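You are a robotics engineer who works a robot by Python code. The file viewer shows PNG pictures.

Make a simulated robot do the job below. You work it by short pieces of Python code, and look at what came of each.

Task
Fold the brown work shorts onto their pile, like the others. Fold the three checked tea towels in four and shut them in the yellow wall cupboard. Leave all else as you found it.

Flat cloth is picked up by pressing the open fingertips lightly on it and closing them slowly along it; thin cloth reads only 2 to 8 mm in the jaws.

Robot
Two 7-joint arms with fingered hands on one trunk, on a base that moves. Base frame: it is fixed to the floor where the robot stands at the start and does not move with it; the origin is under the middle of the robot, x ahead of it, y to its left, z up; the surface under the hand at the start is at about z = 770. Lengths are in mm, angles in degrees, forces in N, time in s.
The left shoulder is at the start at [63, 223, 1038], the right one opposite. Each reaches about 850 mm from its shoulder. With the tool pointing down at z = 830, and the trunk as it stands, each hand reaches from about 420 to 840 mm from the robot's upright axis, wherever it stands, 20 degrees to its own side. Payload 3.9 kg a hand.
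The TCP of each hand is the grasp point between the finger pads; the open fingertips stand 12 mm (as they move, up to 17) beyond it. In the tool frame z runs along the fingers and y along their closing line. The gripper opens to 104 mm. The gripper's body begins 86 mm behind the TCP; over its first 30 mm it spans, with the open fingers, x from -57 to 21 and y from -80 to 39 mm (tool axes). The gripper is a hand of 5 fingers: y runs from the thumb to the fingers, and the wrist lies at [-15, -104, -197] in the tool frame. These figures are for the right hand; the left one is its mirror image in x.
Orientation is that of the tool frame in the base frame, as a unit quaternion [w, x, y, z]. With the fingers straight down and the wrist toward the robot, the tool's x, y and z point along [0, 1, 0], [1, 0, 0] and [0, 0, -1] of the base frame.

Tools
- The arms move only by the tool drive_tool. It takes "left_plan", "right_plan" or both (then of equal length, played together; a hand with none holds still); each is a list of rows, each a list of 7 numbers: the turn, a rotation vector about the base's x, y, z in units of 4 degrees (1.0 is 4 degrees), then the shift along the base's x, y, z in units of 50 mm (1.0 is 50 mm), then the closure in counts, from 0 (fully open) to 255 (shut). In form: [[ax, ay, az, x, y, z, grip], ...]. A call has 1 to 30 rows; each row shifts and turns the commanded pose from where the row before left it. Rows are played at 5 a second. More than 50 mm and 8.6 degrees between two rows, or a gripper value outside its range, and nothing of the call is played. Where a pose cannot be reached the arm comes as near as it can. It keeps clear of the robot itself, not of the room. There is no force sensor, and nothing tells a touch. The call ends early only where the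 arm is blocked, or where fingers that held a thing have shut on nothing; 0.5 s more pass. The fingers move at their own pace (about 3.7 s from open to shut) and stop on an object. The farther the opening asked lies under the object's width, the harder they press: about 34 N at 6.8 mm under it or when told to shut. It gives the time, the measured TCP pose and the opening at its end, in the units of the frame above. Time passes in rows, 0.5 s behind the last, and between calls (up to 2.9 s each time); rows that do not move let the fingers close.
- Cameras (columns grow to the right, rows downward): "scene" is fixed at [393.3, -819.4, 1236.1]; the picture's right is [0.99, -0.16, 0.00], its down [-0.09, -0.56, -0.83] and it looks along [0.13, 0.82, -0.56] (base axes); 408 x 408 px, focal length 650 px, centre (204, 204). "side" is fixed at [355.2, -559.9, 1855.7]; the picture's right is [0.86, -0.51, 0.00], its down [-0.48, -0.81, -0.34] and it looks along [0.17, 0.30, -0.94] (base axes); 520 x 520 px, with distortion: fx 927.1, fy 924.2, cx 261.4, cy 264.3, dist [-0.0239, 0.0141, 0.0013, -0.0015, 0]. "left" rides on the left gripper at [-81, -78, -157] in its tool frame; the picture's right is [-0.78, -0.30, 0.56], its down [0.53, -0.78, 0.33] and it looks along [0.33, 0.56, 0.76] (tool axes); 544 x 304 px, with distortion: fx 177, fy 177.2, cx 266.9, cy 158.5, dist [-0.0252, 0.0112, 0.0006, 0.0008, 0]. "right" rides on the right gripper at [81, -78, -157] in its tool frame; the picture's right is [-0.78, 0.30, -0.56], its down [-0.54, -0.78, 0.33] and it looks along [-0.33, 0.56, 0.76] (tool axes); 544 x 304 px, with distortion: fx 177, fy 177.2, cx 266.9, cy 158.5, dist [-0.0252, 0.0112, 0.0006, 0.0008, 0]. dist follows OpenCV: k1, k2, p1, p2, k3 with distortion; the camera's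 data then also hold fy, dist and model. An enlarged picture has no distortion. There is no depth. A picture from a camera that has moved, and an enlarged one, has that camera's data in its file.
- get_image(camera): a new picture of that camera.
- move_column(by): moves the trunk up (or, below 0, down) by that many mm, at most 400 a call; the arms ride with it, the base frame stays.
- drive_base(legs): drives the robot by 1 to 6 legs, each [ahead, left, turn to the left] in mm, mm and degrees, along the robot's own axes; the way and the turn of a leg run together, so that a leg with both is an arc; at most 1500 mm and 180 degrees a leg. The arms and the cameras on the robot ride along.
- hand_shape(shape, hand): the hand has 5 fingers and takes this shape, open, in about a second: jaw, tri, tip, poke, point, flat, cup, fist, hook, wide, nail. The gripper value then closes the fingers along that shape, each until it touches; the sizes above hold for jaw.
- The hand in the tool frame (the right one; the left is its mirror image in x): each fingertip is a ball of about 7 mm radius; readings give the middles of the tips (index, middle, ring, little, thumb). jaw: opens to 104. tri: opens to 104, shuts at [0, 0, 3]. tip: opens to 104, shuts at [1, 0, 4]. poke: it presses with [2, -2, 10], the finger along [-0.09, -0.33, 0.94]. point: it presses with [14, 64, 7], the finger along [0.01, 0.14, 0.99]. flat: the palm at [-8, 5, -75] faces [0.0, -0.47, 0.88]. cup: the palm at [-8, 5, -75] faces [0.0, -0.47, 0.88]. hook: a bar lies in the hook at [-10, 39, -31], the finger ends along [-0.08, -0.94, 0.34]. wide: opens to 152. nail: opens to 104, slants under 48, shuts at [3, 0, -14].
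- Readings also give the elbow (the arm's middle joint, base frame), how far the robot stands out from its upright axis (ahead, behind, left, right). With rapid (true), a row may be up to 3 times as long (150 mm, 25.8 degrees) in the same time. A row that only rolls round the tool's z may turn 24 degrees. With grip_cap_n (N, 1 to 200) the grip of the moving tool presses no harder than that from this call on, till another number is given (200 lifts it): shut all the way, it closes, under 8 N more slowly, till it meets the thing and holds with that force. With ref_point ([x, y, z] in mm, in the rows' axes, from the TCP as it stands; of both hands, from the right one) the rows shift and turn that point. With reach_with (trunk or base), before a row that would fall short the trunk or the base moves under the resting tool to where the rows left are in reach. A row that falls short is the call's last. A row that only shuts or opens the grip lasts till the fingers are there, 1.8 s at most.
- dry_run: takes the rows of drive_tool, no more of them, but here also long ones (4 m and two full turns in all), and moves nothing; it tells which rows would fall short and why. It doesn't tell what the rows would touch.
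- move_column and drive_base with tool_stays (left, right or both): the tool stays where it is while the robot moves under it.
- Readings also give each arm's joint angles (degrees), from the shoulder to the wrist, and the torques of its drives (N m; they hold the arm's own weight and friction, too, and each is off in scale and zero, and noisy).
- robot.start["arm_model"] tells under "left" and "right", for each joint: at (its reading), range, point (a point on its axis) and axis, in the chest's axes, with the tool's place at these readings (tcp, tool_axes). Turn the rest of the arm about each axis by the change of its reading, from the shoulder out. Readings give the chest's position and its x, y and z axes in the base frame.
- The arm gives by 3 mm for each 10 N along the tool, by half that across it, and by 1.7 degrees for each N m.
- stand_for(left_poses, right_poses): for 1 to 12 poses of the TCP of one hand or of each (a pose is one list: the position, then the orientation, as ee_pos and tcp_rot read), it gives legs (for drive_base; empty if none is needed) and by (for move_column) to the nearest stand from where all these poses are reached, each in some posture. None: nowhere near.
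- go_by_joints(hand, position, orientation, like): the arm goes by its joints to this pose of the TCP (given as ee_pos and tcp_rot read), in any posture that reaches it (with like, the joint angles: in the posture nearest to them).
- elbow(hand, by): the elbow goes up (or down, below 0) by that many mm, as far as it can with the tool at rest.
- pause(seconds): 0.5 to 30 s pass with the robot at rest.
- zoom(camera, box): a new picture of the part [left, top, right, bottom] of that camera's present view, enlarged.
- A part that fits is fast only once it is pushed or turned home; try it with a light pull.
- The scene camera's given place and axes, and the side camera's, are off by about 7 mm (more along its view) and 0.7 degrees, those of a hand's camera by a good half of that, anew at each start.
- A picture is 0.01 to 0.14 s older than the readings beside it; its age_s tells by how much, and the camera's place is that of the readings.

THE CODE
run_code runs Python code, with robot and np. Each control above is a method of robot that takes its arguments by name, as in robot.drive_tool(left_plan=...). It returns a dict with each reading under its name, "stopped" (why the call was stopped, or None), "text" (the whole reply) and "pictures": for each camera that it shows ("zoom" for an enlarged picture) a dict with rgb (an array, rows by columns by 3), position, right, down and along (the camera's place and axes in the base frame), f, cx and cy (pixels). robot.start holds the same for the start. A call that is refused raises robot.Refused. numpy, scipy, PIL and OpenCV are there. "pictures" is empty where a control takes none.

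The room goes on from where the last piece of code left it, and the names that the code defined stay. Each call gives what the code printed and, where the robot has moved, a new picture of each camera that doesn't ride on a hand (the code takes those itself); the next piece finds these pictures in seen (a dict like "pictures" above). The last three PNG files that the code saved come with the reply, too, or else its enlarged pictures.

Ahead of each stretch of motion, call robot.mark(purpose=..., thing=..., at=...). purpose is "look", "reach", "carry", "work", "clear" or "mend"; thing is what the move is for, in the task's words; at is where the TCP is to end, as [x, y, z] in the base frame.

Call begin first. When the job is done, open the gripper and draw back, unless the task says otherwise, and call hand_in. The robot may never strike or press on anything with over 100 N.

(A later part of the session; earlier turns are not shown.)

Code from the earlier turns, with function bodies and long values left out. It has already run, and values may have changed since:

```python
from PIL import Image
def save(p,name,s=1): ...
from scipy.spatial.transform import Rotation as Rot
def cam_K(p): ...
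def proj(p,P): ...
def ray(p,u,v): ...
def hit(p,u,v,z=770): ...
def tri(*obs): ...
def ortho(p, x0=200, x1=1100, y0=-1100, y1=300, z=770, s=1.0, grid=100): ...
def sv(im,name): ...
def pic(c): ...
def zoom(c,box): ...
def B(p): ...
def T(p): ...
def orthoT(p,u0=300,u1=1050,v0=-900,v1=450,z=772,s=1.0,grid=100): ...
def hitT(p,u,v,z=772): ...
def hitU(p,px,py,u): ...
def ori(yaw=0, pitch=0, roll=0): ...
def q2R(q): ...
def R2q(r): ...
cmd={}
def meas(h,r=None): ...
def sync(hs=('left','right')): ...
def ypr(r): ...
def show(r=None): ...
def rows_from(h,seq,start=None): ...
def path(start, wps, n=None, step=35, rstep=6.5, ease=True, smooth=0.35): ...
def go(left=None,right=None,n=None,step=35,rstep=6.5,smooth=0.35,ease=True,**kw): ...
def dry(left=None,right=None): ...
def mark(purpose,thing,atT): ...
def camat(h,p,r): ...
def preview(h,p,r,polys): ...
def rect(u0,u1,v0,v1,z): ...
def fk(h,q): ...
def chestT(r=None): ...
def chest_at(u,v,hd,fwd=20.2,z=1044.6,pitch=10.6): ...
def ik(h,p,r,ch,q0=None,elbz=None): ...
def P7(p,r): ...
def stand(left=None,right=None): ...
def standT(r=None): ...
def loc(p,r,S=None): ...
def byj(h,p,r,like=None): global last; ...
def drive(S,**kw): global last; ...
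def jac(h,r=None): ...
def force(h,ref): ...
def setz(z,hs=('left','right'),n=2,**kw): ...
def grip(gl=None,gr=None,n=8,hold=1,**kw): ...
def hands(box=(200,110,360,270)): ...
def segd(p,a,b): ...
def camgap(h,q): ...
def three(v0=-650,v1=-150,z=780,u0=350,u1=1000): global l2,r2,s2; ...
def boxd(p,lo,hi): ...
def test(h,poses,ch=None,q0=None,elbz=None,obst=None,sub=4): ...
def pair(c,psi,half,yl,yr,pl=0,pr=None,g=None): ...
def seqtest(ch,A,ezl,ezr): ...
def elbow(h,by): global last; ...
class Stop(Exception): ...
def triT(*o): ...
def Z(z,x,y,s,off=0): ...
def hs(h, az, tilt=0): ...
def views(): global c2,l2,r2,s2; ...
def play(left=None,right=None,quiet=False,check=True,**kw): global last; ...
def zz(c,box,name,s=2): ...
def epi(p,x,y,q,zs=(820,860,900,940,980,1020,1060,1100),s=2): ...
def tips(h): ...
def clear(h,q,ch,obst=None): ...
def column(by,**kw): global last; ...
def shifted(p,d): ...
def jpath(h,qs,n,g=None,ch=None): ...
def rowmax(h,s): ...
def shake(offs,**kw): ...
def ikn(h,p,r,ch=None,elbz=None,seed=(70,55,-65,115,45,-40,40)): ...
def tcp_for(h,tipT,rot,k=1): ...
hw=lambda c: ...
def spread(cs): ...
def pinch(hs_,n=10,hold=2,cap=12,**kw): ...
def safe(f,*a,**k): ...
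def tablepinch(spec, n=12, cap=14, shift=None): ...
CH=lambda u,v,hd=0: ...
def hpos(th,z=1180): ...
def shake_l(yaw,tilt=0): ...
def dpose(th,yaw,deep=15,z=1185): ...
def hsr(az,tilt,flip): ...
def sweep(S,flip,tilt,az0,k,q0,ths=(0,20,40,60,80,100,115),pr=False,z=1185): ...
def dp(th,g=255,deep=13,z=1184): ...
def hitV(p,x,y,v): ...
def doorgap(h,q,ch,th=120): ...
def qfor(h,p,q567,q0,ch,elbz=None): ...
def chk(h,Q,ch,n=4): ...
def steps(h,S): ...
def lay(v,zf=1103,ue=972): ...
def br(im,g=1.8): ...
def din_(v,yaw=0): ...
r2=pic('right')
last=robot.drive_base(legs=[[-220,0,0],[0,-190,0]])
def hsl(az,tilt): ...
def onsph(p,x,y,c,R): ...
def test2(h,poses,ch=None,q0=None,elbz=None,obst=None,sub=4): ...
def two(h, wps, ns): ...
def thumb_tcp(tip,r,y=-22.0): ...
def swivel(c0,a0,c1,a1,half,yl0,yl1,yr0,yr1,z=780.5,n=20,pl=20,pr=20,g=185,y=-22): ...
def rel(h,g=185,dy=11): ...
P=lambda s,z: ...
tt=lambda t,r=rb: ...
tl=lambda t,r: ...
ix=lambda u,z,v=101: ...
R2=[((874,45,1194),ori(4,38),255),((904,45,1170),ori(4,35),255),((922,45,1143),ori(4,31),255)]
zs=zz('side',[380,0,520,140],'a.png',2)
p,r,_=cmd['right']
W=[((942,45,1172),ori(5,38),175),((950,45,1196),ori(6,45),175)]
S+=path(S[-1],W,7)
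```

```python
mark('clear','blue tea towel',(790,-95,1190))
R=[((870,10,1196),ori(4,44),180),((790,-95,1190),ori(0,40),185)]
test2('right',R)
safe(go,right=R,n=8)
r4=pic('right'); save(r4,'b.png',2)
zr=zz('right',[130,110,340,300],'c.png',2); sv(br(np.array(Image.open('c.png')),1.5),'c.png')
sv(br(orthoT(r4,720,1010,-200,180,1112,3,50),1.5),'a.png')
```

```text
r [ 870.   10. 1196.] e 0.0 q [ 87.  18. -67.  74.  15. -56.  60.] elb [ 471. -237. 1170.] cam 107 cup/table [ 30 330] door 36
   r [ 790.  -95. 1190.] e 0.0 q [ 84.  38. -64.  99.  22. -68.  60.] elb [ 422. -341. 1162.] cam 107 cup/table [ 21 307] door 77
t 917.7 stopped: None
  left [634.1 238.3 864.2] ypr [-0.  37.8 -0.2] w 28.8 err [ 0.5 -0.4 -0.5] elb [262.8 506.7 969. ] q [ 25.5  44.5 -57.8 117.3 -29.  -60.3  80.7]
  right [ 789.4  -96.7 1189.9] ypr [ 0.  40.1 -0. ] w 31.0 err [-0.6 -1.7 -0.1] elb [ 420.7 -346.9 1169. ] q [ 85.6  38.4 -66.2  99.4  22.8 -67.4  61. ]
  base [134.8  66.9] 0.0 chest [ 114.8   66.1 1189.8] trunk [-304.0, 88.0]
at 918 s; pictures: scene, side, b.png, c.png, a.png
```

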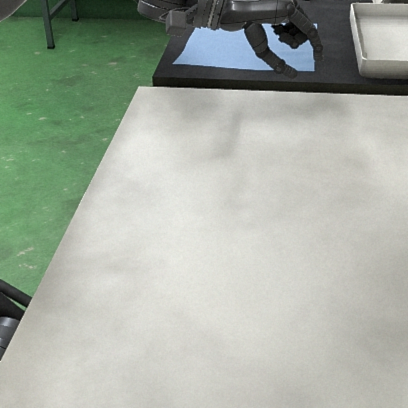

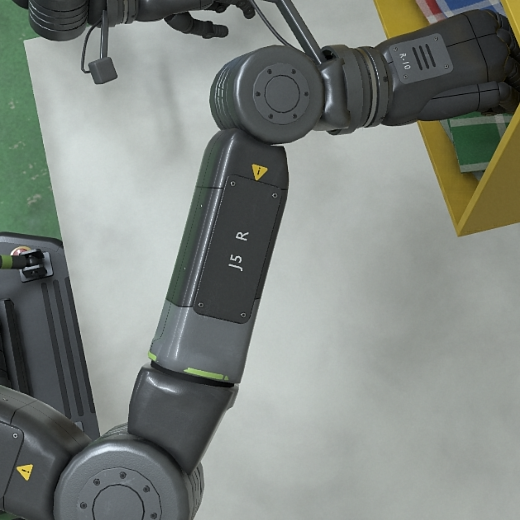

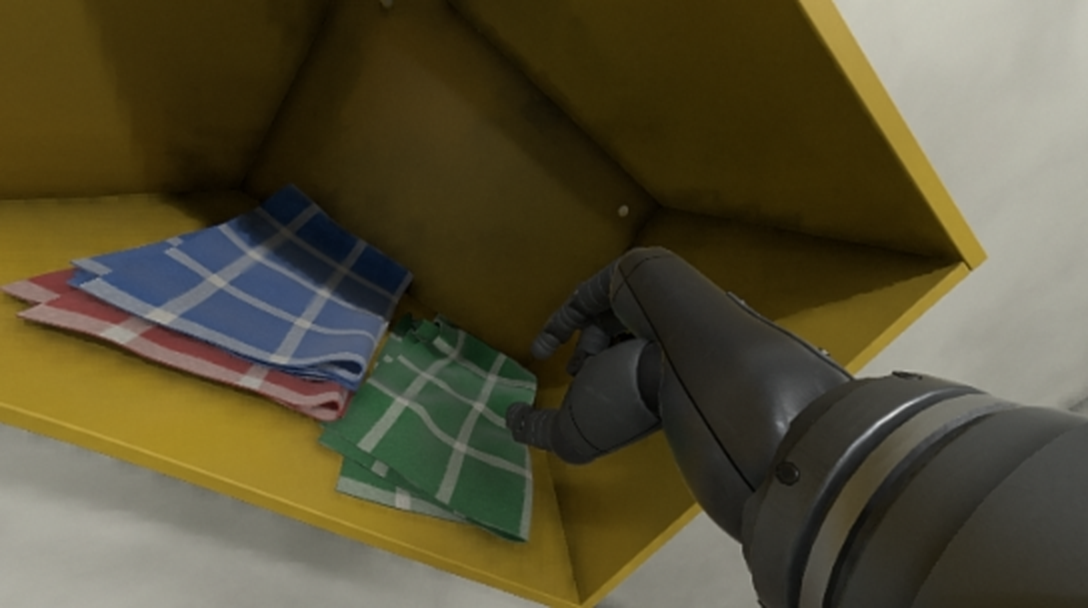

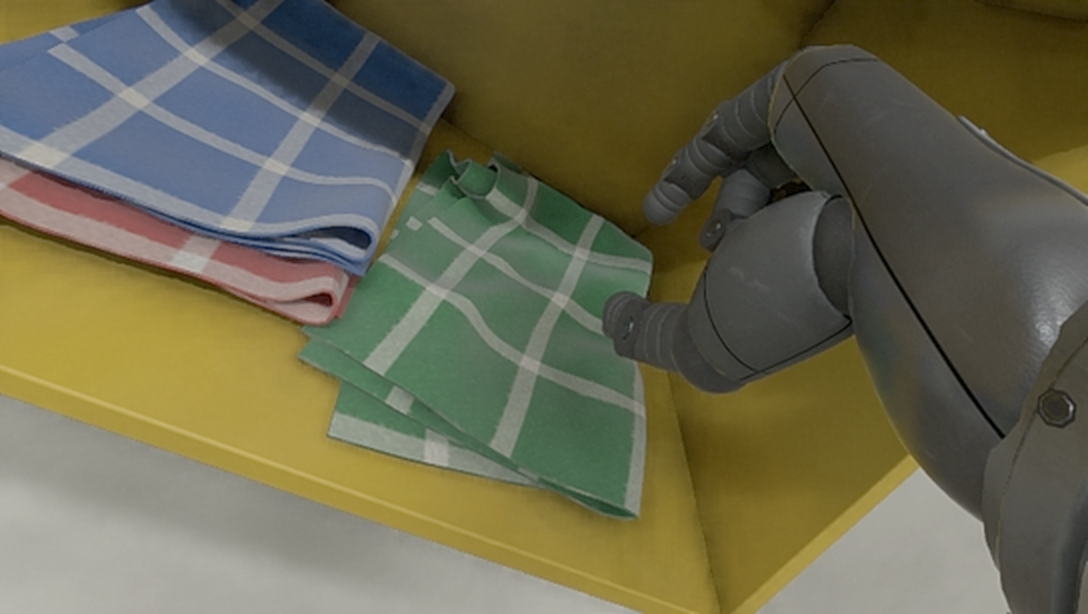

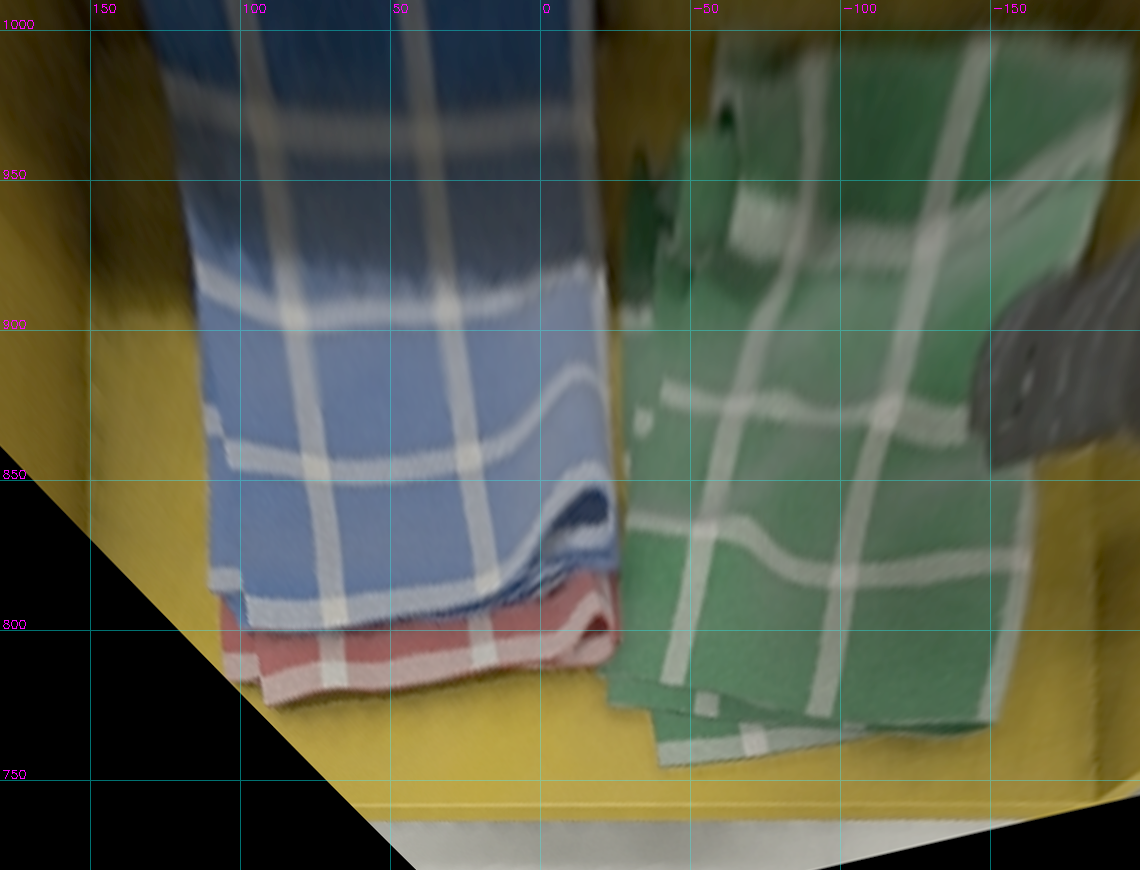

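```python
print('blue back',triT((r2,398/2,367/2),(r4,293/2,185/2)),triT((r2,547/2,465/2),(r4,410/2,273/2)))
print('green ruffle',triT((r2,592/2,543/2),(r4,410/2,314/2)))
rg=ori(0,28); g0=np.array([812,-97,1110.]); g1=np.array([755,-99,1110.])
Wg=[(thumb_tcp(g0+[0,0,14],rg),rg,185),(thumb_tcp(g1,rg),rg,185),((735,-99,1160),ori(0,36),160),((680,-99,1140),ori(0,50),140),((680,-99,1100),ori(0,60),130),((729,-99,1098),ori(0,60),130),
    ((690,-99,1135),ori(0,45),255),((640,-97,1165),ori(0,25),255),((620,-95,1160),ori(0,15),255),((745,-95,1140),ori(0,17),255),((830,-95,1130),ori(0,20),255),((918,-95,1122),ori(0,22),255)]
test2('right',Wg)
```

```text
blue back (array([ 976.2,  106.5, 1149.9]), [0.6, 0.6]) (array([ 982.8,  -13.8, 1140.1]), [2.1, 2.1])
green ruffle (array([ 927.5,  -34.9, 1134.9]), [9.1, 9.1])
   r [ 830.  -97. 1137.] e 0.0 q [ 86.  32. -68.  83.  34. -64.  52.] elb [ 440. -314. 1169.] cam 107 cup/table [ 14 315] door 145
   r [ 773.  -99. 1123.] e 0.0 q [ 83.  39. -68.  99.  31. -71.  59.] elb [ 417. -347. 1158.] cam 107 cup/table [ 13 300] door 149
   r [ 735.  -99. 1160.] e 0.0 q [ 83.  44. -66. 111.  25. -74.  64.] elb [ 401. -368. 1160.] cam 107 cup/table [ 23 293] door 171
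   r [ 680.  -99. 1140.] e 0.0 q [ 73.  50. -69. 128.   1. -76.  76.] elb [ 367. -395. 1124.] cam 107 cup/table [ 60 247] door 199
   r [ 680.  -99. 1100.] e 0.0 q [ 62.  51. -73. 127. -24. -72.  87.] elb [ 350. -397. 1086.] cam 107 cup/table [103 209] door 225
   r [ 729.  -99. 1098.] e 0.0 q [ 64.  47. -73. 117. -23. -66.  88.] elb [ 367. -382. 1087.] cam 107 cup/table [ 55 210] door 202
   r [ 690.  -99. 1135.] e 0.0 q [ 76.  49. -69. 125.   8. -76.  74.] elb [ 374. -391. 1134.] cam 107 cup/table [ 67 225] door 207
   r [ 640.  -97. 1165.] e 0.0 q [ 88.  47. -62. 124.  42. -91.  66.] elb [ 390. -382. 1182.] cam 107 cup/table [ 99 271] door 220
   r [ 620.  -95. 1160.] e 0.0 q [ 90.  45. -60. 121.  53. -97.  64.] elb [ 398. -374. 1193.] cam 107 cup/table [117 313] door 224
   r [ 745.  -95. 1140.] e 0.0 q [ 88.  37. -65.  97.  45. -81.  53.] elb [ 426. -338. 1180.] cam 107 cup/table [ 26 320] door 164
   r [ 830.  -95. 1130.] e 0.0 q [ 88.  29. -66.  76.  42. -68.  46.] elb [ 449. -297. 1178.] cam 107 cup/table [ 16 328] door 142
   r [ 918.  -95. 1122.] e 0.0 q [ 91.  15. -66.  43.  44. -52.  32.] elb [ 475. -221. 1193.] cam 107 cup/table [ 16 340] door 141
at 918 s; pictures: none, as the robot has not moved
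```

```python
import inspect
show()
print(Wg)
views()
```

```text
t 917.7 stopped: None
  left [634.1 238.3 864.2] ypr [-0.  37.8 -0.2] w 28.8 err [ 0.5 -0.4 -0.5] elb [262.8 506.7 969. ] q [ 25.5  44.5 -57.8 117.3 -29.  -60.3  80.7]
  right [ 789.4  -96.7 1189.9] ypr [ 0.  40.1 -0. ] w 31.0 err [-0.6 -1.7 -0.1] elb [ 420.7 -346.9 1169. ] q [ 85.6  38.4 -66.2  99.4  22.8 -67.4  61. ]
  base [134.8  66.9] 0.0 chest [ 114.8   66.1 1189.8] trunk [-304.0, 88.0]
[(array([ 830.,  -97., 1137.]), Rotation.from_matrix(array([[ 0. ,  0.9,  0.5],
                            [ 1. ,  0. ,  0. ],
                            [ 0. ,  0.5, -0.9]])), 185), (array([ 773.,  -99., 1123.]), Rotation.from_matrix(array([[ 0. ,  0.9,  0.5],
                            [ 1. ,  0. ,  0. ],
                            [ 0. ,  0.5, -0.9]])), 185), ((735, -99, 1160), Rotation.from_matrix(array([[ 0. ,  0.8,  0.6],
                            [ 1. ,  0. ,  0. ],
                            [ 0. ,  0.6, -0.8]])), 160), ((680, -99, 1140), Rotation.from_matrix(array([[ 0. ,  0.6,  0.8],
                            [ 1. ,  0. ,  0. ],
                            [ 0. ,  0.8, -0.6]])), 140), ((680, -99, 1100), Rotation.from_matrix(array([[ 0. ,  0.5,  0.9],
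                            [ 1. ,  0. ,  0. ],
                            [ 0. ,  0.9, -0.5]])), 130), ((729, -99, 1098), Rotation.from_matrix(array([[ 0. ,  0.5,  0.9],
                            [ 1. ,  0. ,  0. ],
                            [ 0. ,  0.9, -0.5]])), 130), ((690, -99, 1135), Rotation.from_matrix(array([[ 0. ,  0.7,  0.7],
                            [ 1. ,  0. ,  0. ],
                            [ 0. ,  0.7, -0.7]])), 255), ((640, -97, 1165), Rotation.from_matrix(array([[ 0. ,  0.9,  0.4],
                            [ 1. ,  0. ,  0. ],
                            [ 0. ,  0.4, -0.9]])), 255), ((620, -95, 1160), Rotation.from_matrix(array([[ 0. ,  1. ,  0.3],
                            [ 1. ,  0. ,  0. ],
                            [ 0. ,  0.3, -1. ]])), 255), ((745, -95, 1140), Rotation.from_matrix(array([[ 0. ,  1. ,  0.3],
                            [ 1. ,  0. ,  0. ],
                            [ 0. ,  0.3, -1. ]])), 255), ((830, -95, 1130), Rotation.from_matrix(array([[ 0. ,  0.9,  0.3],
                            [ 1. ,  0. ,  0. ],
                            [ 0. ,  0.3, -0.9]])), 255), ((918, -95, 1122), Rotation.from_matrix(array([[ 0. ,  0.9,  0.4],
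                            [ 1. ,  0. ,  0. ],
                            [ 0. ,  0.4, -0.9]])), 255)]
at 918 s; pictures: a.png, b.png
```

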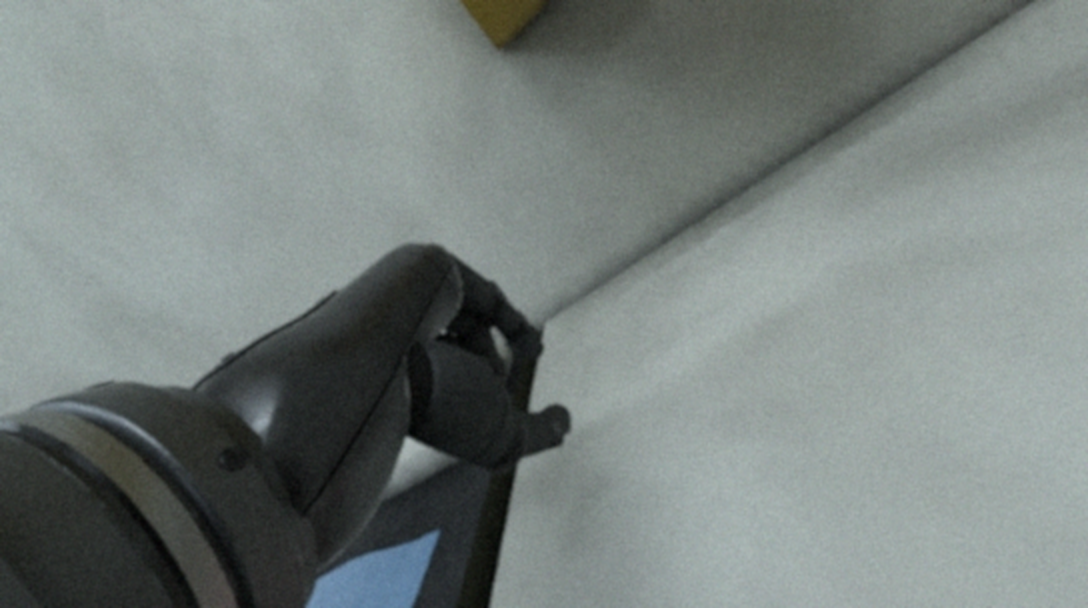

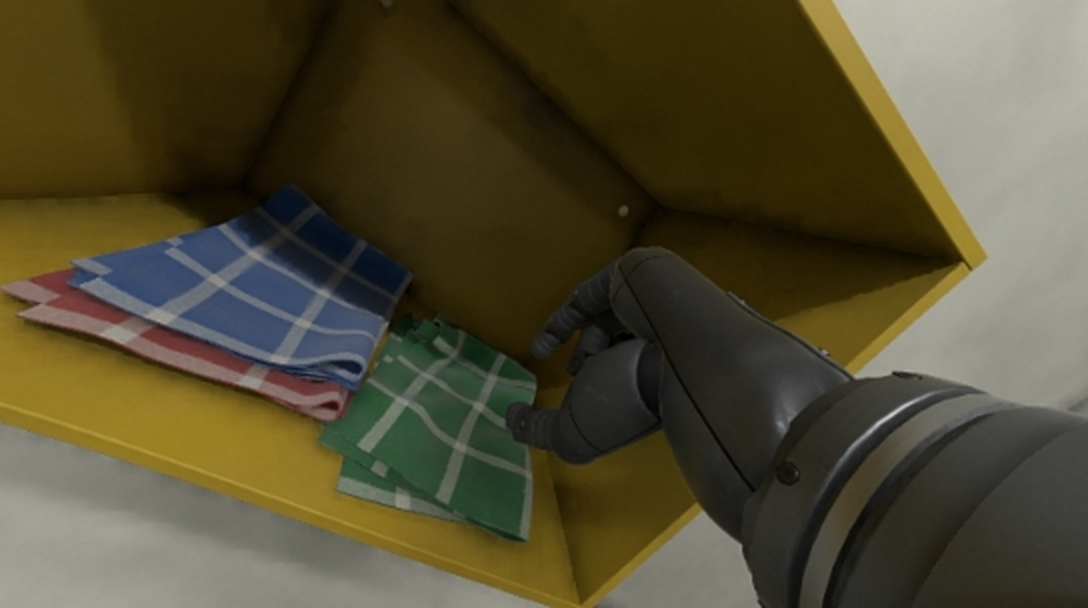

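```python
p=pic('right')
im=orthoT(p,700,1020,-200,180,z=1108,s=2.5,grid=50)
save(br(im,1.4),'o.png')
zz('right',[130,130,300,300],'z.png',s=2)
print(type(last))
```

```text
Traceback (most recent call last):
  File "code363", line 3, in <module>
    save(br(im,1.4),'o.png')
    ~~~~^^^^^^^^^^^^^^^^^^^^
  File "code1", line 7, in save
    im=Image.fromarray(p['rgb'])
                       ~^^^^^^^
IndexError: only integers, slices (`:`), ellipsis (`...`), numpy.newaxis (`None`) and integer or boolean arrays are valid indices
at 918 s; pictures: none, as the robot has not moved
```

```python
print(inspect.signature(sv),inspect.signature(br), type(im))
from PIL import Image
Image.fromarray(np.asarray(br(np.asarray(im),1.4)).astype(np.uint8)).save('o.png')
zz('right',[130,130,300,300],'z.png',s=2)
```

```text
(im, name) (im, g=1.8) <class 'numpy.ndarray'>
at 918 s; pictures: o.png, z.png
```

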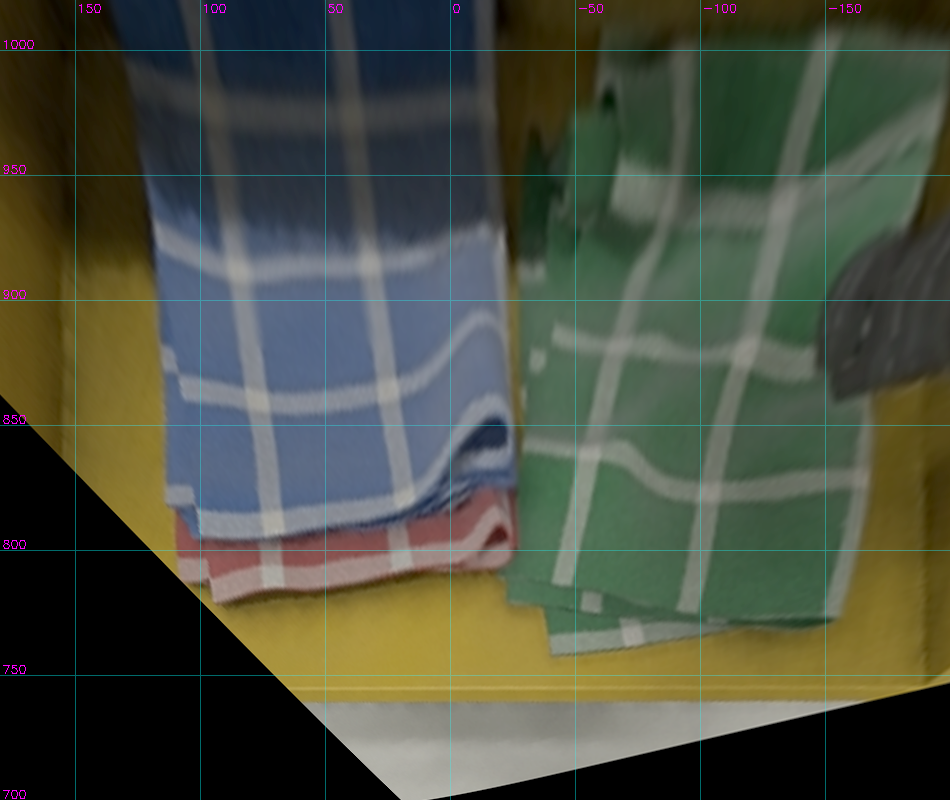

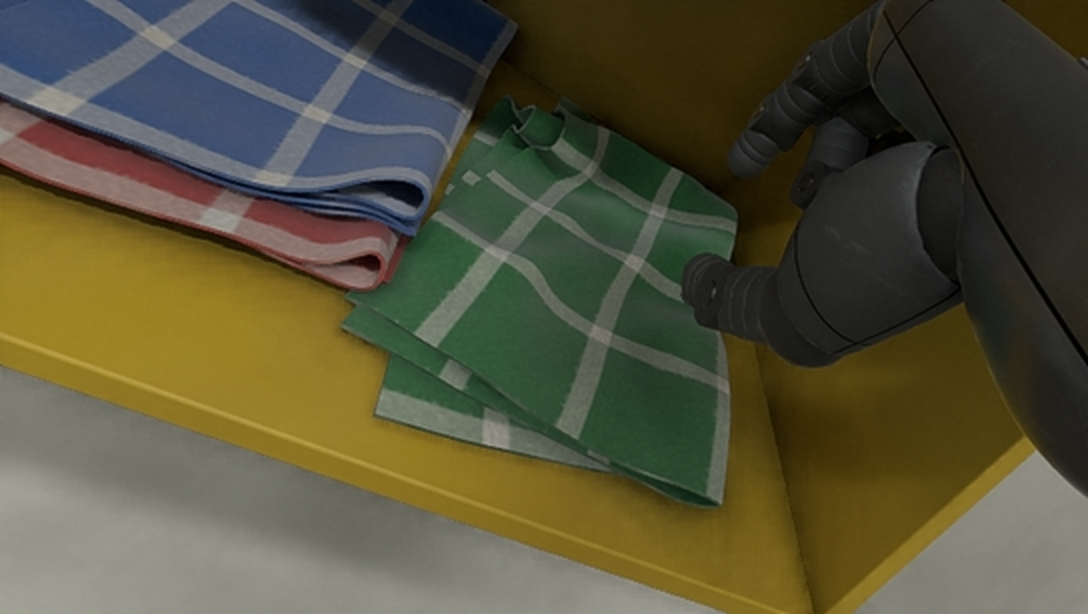

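```python
import dis
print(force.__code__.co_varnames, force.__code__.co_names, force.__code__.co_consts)
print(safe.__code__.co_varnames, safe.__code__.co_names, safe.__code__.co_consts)
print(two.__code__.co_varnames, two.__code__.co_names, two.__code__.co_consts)
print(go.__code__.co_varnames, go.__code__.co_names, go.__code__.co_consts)
print(last.keys())
print(thumb_tcp(np.array([812,-97,1110.]),ori(0,28)))
print(tips('right'))
dis.dis(force)
```

```text
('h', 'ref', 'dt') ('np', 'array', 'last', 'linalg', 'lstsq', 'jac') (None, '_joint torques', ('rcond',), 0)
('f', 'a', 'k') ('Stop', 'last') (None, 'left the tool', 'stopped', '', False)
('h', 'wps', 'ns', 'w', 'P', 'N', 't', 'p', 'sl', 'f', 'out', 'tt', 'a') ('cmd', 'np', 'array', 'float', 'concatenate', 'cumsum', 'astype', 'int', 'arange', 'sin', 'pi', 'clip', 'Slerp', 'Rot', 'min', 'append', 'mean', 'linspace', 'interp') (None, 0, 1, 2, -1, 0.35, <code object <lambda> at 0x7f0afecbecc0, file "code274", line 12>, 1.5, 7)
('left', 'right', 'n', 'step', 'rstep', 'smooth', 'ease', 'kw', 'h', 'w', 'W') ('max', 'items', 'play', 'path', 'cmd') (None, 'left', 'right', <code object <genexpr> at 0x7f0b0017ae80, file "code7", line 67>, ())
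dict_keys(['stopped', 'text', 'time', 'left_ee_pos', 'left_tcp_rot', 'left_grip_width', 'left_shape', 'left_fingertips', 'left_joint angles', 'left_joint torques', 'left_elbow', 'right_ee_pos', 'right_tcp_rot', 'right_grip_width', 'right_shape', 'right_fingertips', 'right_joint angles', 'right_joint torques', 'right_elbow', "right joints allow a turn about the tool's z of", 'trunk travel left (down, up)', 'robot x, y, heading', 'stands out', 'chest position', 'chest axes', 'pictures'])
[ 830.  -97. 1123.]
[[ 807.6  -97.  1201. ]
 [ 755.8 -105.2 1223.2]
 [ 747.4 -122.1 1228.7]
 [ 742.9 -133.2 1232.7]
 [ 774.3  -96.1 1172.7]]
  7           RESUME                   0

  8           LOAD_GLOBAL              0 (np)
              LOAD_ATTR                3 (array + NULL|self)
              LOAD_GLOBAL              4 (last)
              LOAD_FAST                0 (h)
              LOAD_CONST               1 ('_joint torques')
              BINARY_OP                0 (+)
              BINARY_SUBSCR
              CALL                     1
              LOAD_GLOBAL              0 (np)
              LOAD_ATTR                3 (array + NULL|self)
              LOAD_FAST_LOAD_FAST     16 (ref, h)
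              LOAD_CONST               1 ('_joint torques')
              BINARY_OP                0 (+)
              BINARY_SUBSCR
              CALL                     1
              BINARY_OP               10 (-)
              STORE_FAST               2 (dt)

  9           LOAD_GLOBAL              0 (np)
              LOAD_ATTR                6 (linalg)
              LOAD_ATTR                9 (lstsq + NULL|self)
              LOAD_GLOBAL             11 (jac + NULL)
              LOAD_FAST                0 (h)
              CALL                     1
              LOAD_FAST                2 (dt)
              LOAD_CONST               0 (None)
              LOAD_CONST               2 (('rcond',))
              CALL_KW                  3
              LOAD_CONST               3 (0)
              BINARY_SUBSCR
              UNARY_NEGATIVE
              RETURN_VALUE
at 918 s; pictures: none, as the robot has not moved
```

```python
rg=ori(0,28)
mark('mend','green tea towel',thumb_tcp(np.array([755,-99,1110.]),rg))
go(right=[(thumb_tcp(np.array([812,-97,1122.]),rg),rg,185)],n=7,quiet=True)
ref=last
go(right=[(thumb_tcp(np.array([812,-97,1111.]),rg),rg,185)],n=3)
print(force('right',ref).round(1)); print(tips('right')[4])
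zz('right',[130,130,330,300],'z.png',s=2)
```

```text
t 920.5 stopped: None
  left [633.  238.4 864.7] ypr [-0.  37.8 -0.2] w 28.8 err [-0.5 -0.3  0. ] elb [262.8 506.7 969. ] q [ 25.5  44.5 -57.8 117.3 -29.  -60.3  80.7]
  right [ 827.9  -98.2 1130.1] ypr [ 0.1 28.2  0.3] w 27.0 err [-2.1 -1.2  6.1] elb [ 437.4 -318.2 1162. ] q [ 84.6  32.6 -67.   84.   32.4 -64.   52.7]
  base [134.7  66.9] 0.0 chest [ 113.3   66.2 1189.9] trunk [-304.0, 88.0]
[-1.6 -0.4  7. ]
[ 813.2  -98.2 1119.5]
at 921 s; pictures: scene, side, z.png
```

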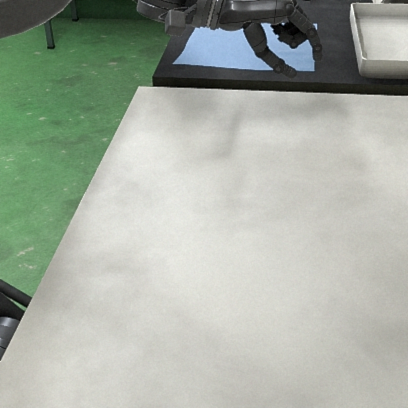

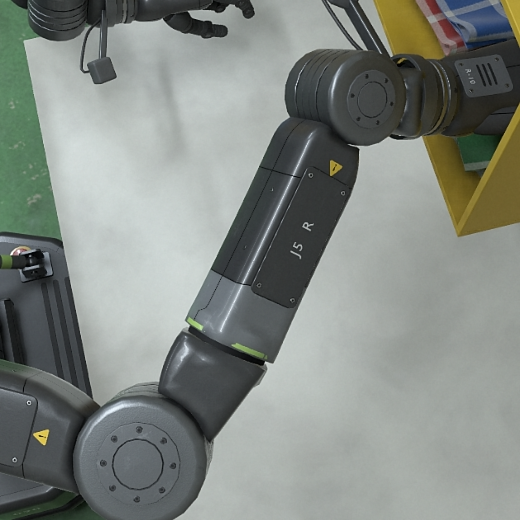

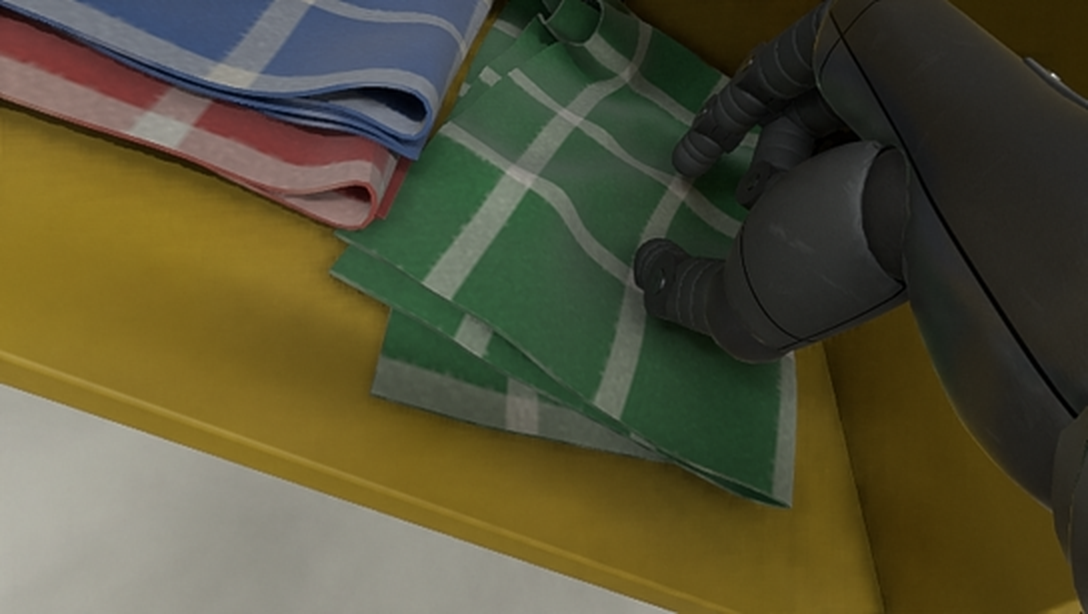

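```python
go(right=[(thumb_tcp(np.array([800,-97,1113.]),rg),rg,185),(thumb_tcp(np.array([757,-99,1113.]),rg),rg,185)],n=9)
print(force('right',ref).round(1)); print(tips('right')[4])
zz('right',[130,100,330,300],'z.png',s=2)
p=pic('right')
im=orthoT(p,680,1000,-200,120,z=1108,s=2.5,grid=50)
sv(br(im,1.4),'o.png')
```

```text
t 922.9 stopped: None
  left [633.2 238.5 864.7] ypr [-0.  37.8 -0.2] w 28.8 err [-0.4 -0.2  0. ] elb [262.8 506.7 969. ] q [ 25.6  44.5 -57.8 117.4 -28.9 -60.4  80.6]
  right [ 773.8  -99.7 1133.4] ypr [ 0.1 28.4  0.4] w 26.5 err [-1.2 -0.7  7.4] elb [ 418.1 -348.7 1161. ] q [ 83.9  38.8 -66.8  98.6  32.1 -71.   58.1]
  base [134.8  66.9] 0.0 chest [ 113.7   66.3 1189.4] trunk [-304.0, 88.0]
[ 2.5  1.1 11.2]
[ 756.1  -99.5 1120.2]
at 923 s; pictures: scene, side, z.png, o.png
```

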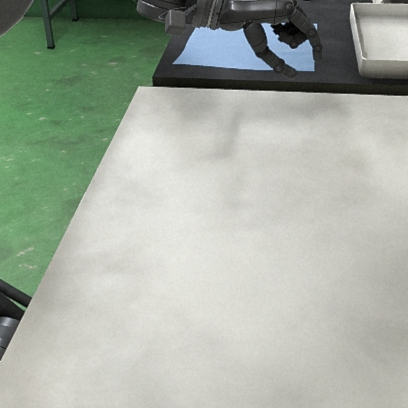

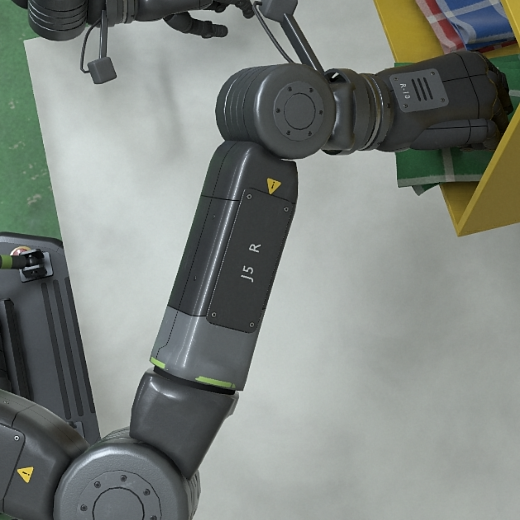

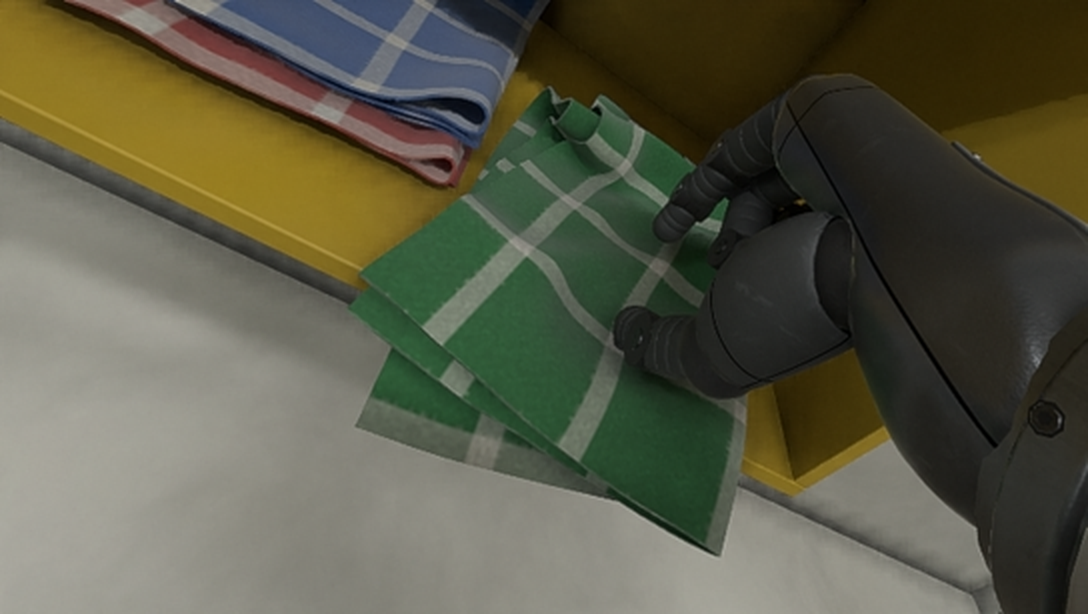

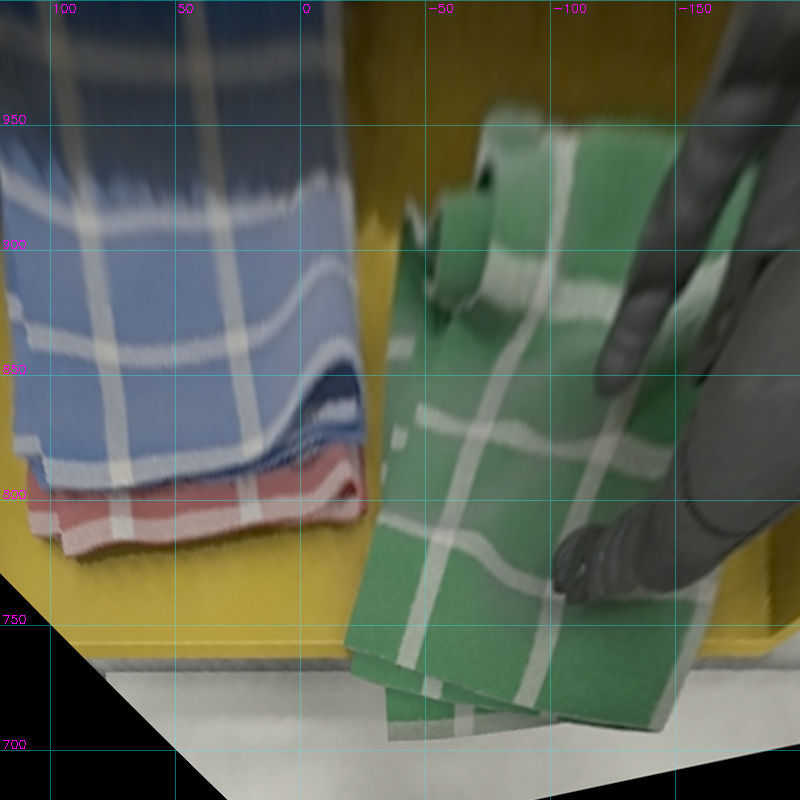

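```python
zz('side',[370,30,520,240],'s.png',s=2)
ps=zoom('side',[370,60,520,210])
im=orthoT(ps,680,850,-200,20,z=1108,s=4,grid=25)
sv(br(im,1.2),'o.png')
zz('right',[200,110,290,190],'z.png',s=2)
```

```text
at 923 s; pictures: s.png, o.png, z.png
```

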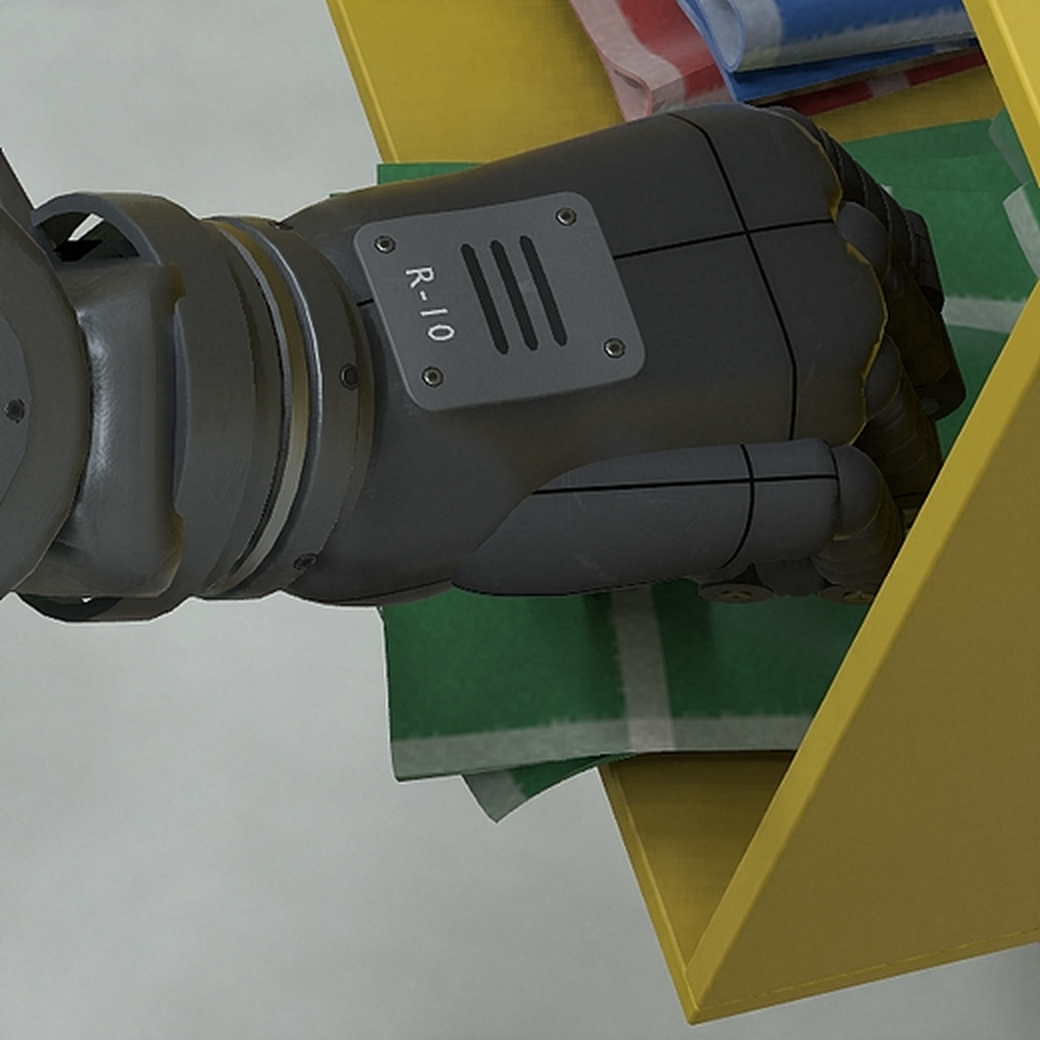

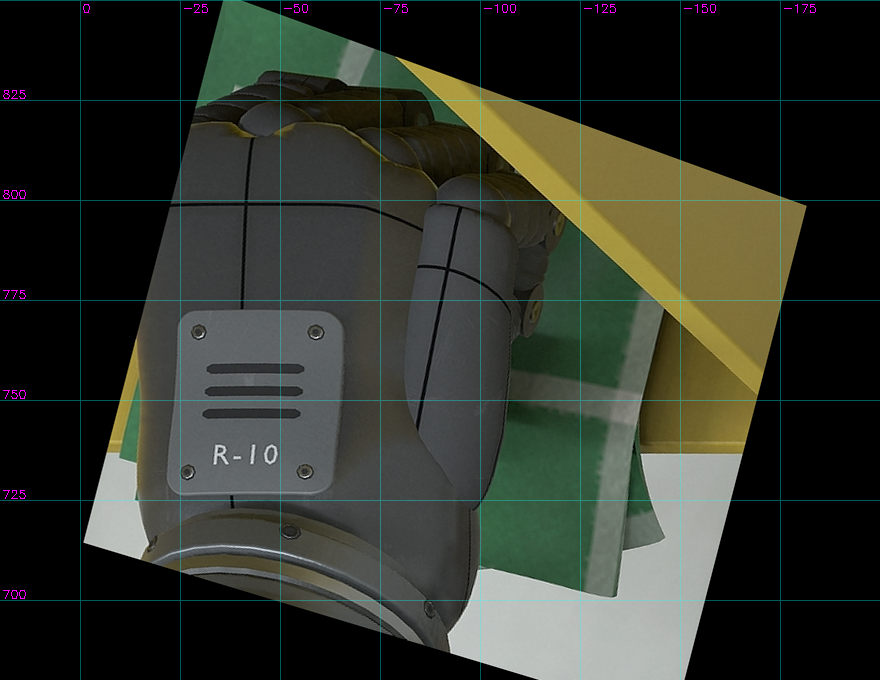

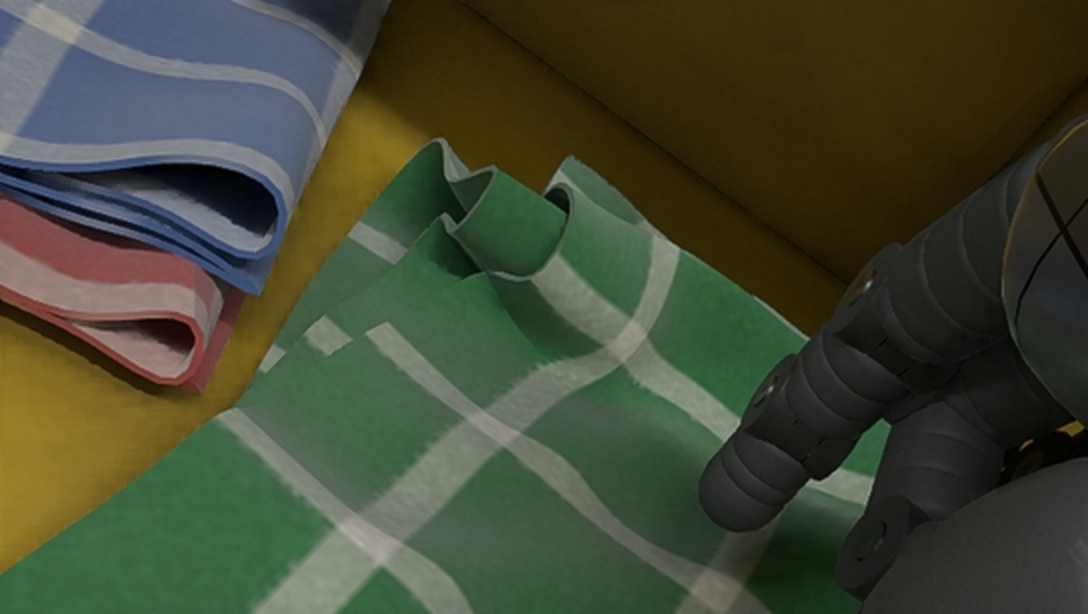

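```python
r1=Rot.from_rotvec(np.radians([-8,0,0]))*ori(10,28)
t1=np.array([748,-119,1115.])
W=[(thumb_tcp(t1,r1),r1,185),(thumb_tcp(t1+[0,3,25],r1),r1,185),((720,-85,1165),ori(5,38),160),((680,-55,1150),ori(0,50),140),((690,-50,1112),ori(0,60),140),((722,-50,1108),ori(0,60),140),((712,-55,1150),ori(10,50),255),((690,-62,1115),ori(17,60),255)]
print(test2('right',W))
```

```text
r [ 766. -114. 1127.] e 0.0 q [ 85.  43. -68.  99.  40. -64.  44.] elb [ 402. -366. 1168.] cam 107 cup/table [  7 301] door 173
   r [ 766. -111. 1152.] e 0.0 q [ 88.  42. -68.  98.  42. -66.  42.] elb [ 407. -362. 1180.] cam 107 cup/table [  7 304] door 195
   r [ 720.  -85. 1165.] e 0.0 q [ 81.  45. -64. 115.  25. -71.  63.] elb [ 394. -375. 1155.] cam 107 cup/table [ 21 285] door 197
   r [ 680.  -55. 1150.] e 0.0 q [ 75.  41. -69. 126.   0. -83.  75.] elb [ 402. -357. 1120.] cam 107 cup/table [ 80 259] door 186
   r [ 690.  -50. 1112.] e 0.0 q [ 66.  41. -75. 123. -23. -78.  83.] elb [ 389. -356. 1083.] cam 107 cup/table [ 96 223] door 179
   r [ 722.  -50. 1108.] e 0.0 q [ 67.  39. -75. 117. -22. -73.  85.] elb [ 396. -348. 1085.] cam 107 cup/table [ 65 224] door 163
   r [ 712.  -55. 1150.] e 0.0 q [ 77.  47. -71. 120.   5. -62.  75.] elb [ 384. -381. 1137.] cam 107 cup/table [ 71 236] door 174
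   r [ 690.  -62. 1115.] e 0.0 q [ 63.  54. -70. 123. -19. -48.  88.] elb [ 339. -408. 1097.] cam 107 cup/table [ 89 217] door 188
[ 63.4  53.8 -70.  123.2 -19.5 -48.4  88.3]
at 923 s; pictures: none, as the robot has not moved
```

```python
for yw,tl in [(3,-8),(0,-8),(0,-5),(3,-12)]:
    r1=Rot.from_rotvec(np.radians([tl,0,0]))*ori(yw,30)
    print(yw,tl); test2('right',[(thumb_tcp(t1,r1),r1,185)])
```

```text
3 -8
   r [ 766. -116. 1128.] e 0.0 q [ 84.  42. -69. 101.  31. -70.  52.] elb [ 407. -360. 1164.] cam 107 cup/table [ 13 300] door 169
0 -8
   r [ 766. -117. 1128.] e 0.0 q [ 84.  41. -70. 102.  29. -73.  55.] elb [ 411. -355. 1164.] cam 107 cup/table [ 16 302] door 167
0 -5
   r [ 766. -118. 1129.] e 0.0 q [ 84.  42. -68. 102.  29. -71.  56.] elb [ 408. -359. 1161.] cam 107 cup/table [ 12 297] door 168
3 -12
   r [ 766. -115. 1128.] e 0.0 q [ 85.  41. -71. 101.  30. -71.  50.] elb [ 412. -355. 1168.] cam 107 cup/table [ 19 304] door 167
at 923 s; pictures: none, as the robot has not moved
```

```python
r1=Rot.from_rotvec(np.radians([-12,0,0]))*ori(3,30)
t1=np.array([749,-118,1116.])
mark('mend','green tea towel',thumb_tcp(t1,r1))
go(right=[(thumb_tcp(t1,r1),r1,185)],n=6)
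print(force('right',ref).round(1)); print(tips('right')[4])
zz('right',[130,100,330,300],'z.png',s=2)
p=pic('right')
im=orthoT(p,660,980,-200,120,z=1112,s=2.5,grid=50)
sv(br(im,1.4),'o.png')
```

```text
t 924.5 stopped: None
  left [633.  238.5 864.8] ypr [-0.  37.8 -0.2] w 28.8 err [-0.6 -0.2  0.1] elb [262.8 506.7 969. ] q [ 25.6  44.5 -57.8 117.4 -28.9 -60.4  80.6]
  right [ 763.9 -114.5 1134.6] ypr [  3.1  29.7 -11.8] w 26.5 err [-2.6 -0.3  5.5] elb [ 413.  -356.4 1169. ] q [ 85.7  40.7 -69.9 101.7  30.1 -72.3  49.8]
  base [134.7  66.9] 0.0 chest [ 113.4   66.4 1189.4] trunk [-304.0, 88.0]
[-0.9  1.3  8.3]
[ 745.1 -120.2 1119.6]
at 925 s; pictures: scene, side, z.png, o.png
```

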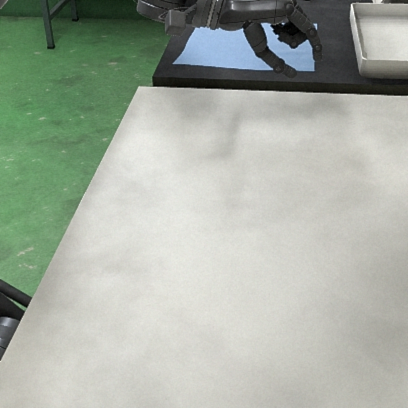

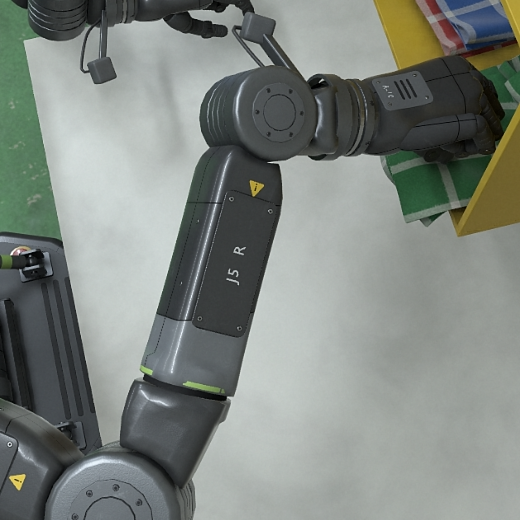

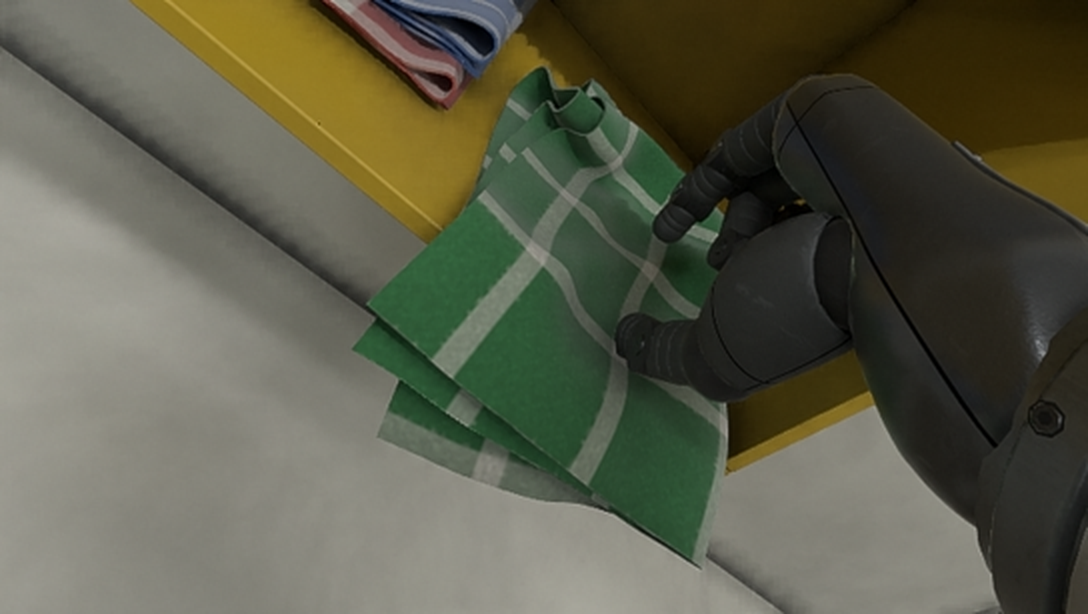

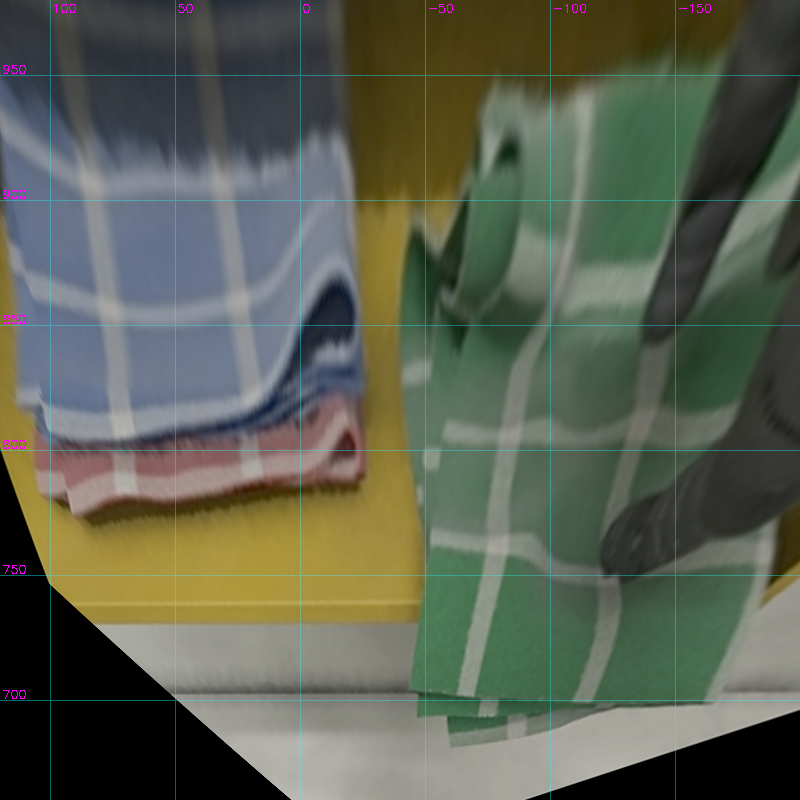

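```python
mark('reach','green tea towel',(715,-58,1108))
W=[(thumb_tcp(t1+[-4,3,28],r1),r1,185),((715,-85,1172),ori(0,40),165),((672,-60,1155),ori(0,52),145),((660,-58,1120),ori(0,60),140)]
test2('right',W)
go(right=W,n=12)
zz('right',[130,90,330,290],'z.png',s=2)
zz('side',[340,60,520,260],'s.png',s=1)
```

```text
r [ 763. -111. 1157.] e 0.0 q [ 88.  40. -69. 101.  33. -74.  48.] elb [ 416. -350. 1181.] cam 107 cup/table [ 23 311] door 174
   r [ 715.  -85. 1172.] e 0.0 q [ 82.  43. -65. 116.  20. -78.  67.] elb [ 402. -366. 1157.] cam 107 cup/table [ 35 290] door 179
   r [ 672.  -60. 1155.] e 0.0 q [ 75.  43. -70. 129.  -2. -83.  76.] elb [ 396. -364. 1123.] cam 107 cup/table [ 89 258] door 192
   r [ 660.  -58. 1120.] e 0.0 q [ 67.  44. -76. 130. -22. -82.  83.] elb [ 381. -368. 1090.] cam 107 cup/table [127 223] door 194
t 927.6 stopped: None
  left [633.4 238.1 864.9] ypr [-0.  37.8 -0.1] w 28.8 err [-0.1 -0.6  0.2] elb [262.8 506.7 969. ] q [ 25.5  44.5 -57.8 117.4 -29.  -60.4  80.6]
  right [ 658.5  -59.8 1121.2] ypr [ 0.1 60.   0. ] w 46.5 err [-1.5 -1.8  1.2] elb [ 382.  -371.6 1093. ] q [ 67.9  44.2 -76.8 130.9 -21.4 -82.6  82.8]
  base [134.8  66.9] 0.0 chest [ 114.    65.9 1189.8] trunk [-304.0, 88.0]
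at 928 s; pictures: scene, side, z.png, s.png
```

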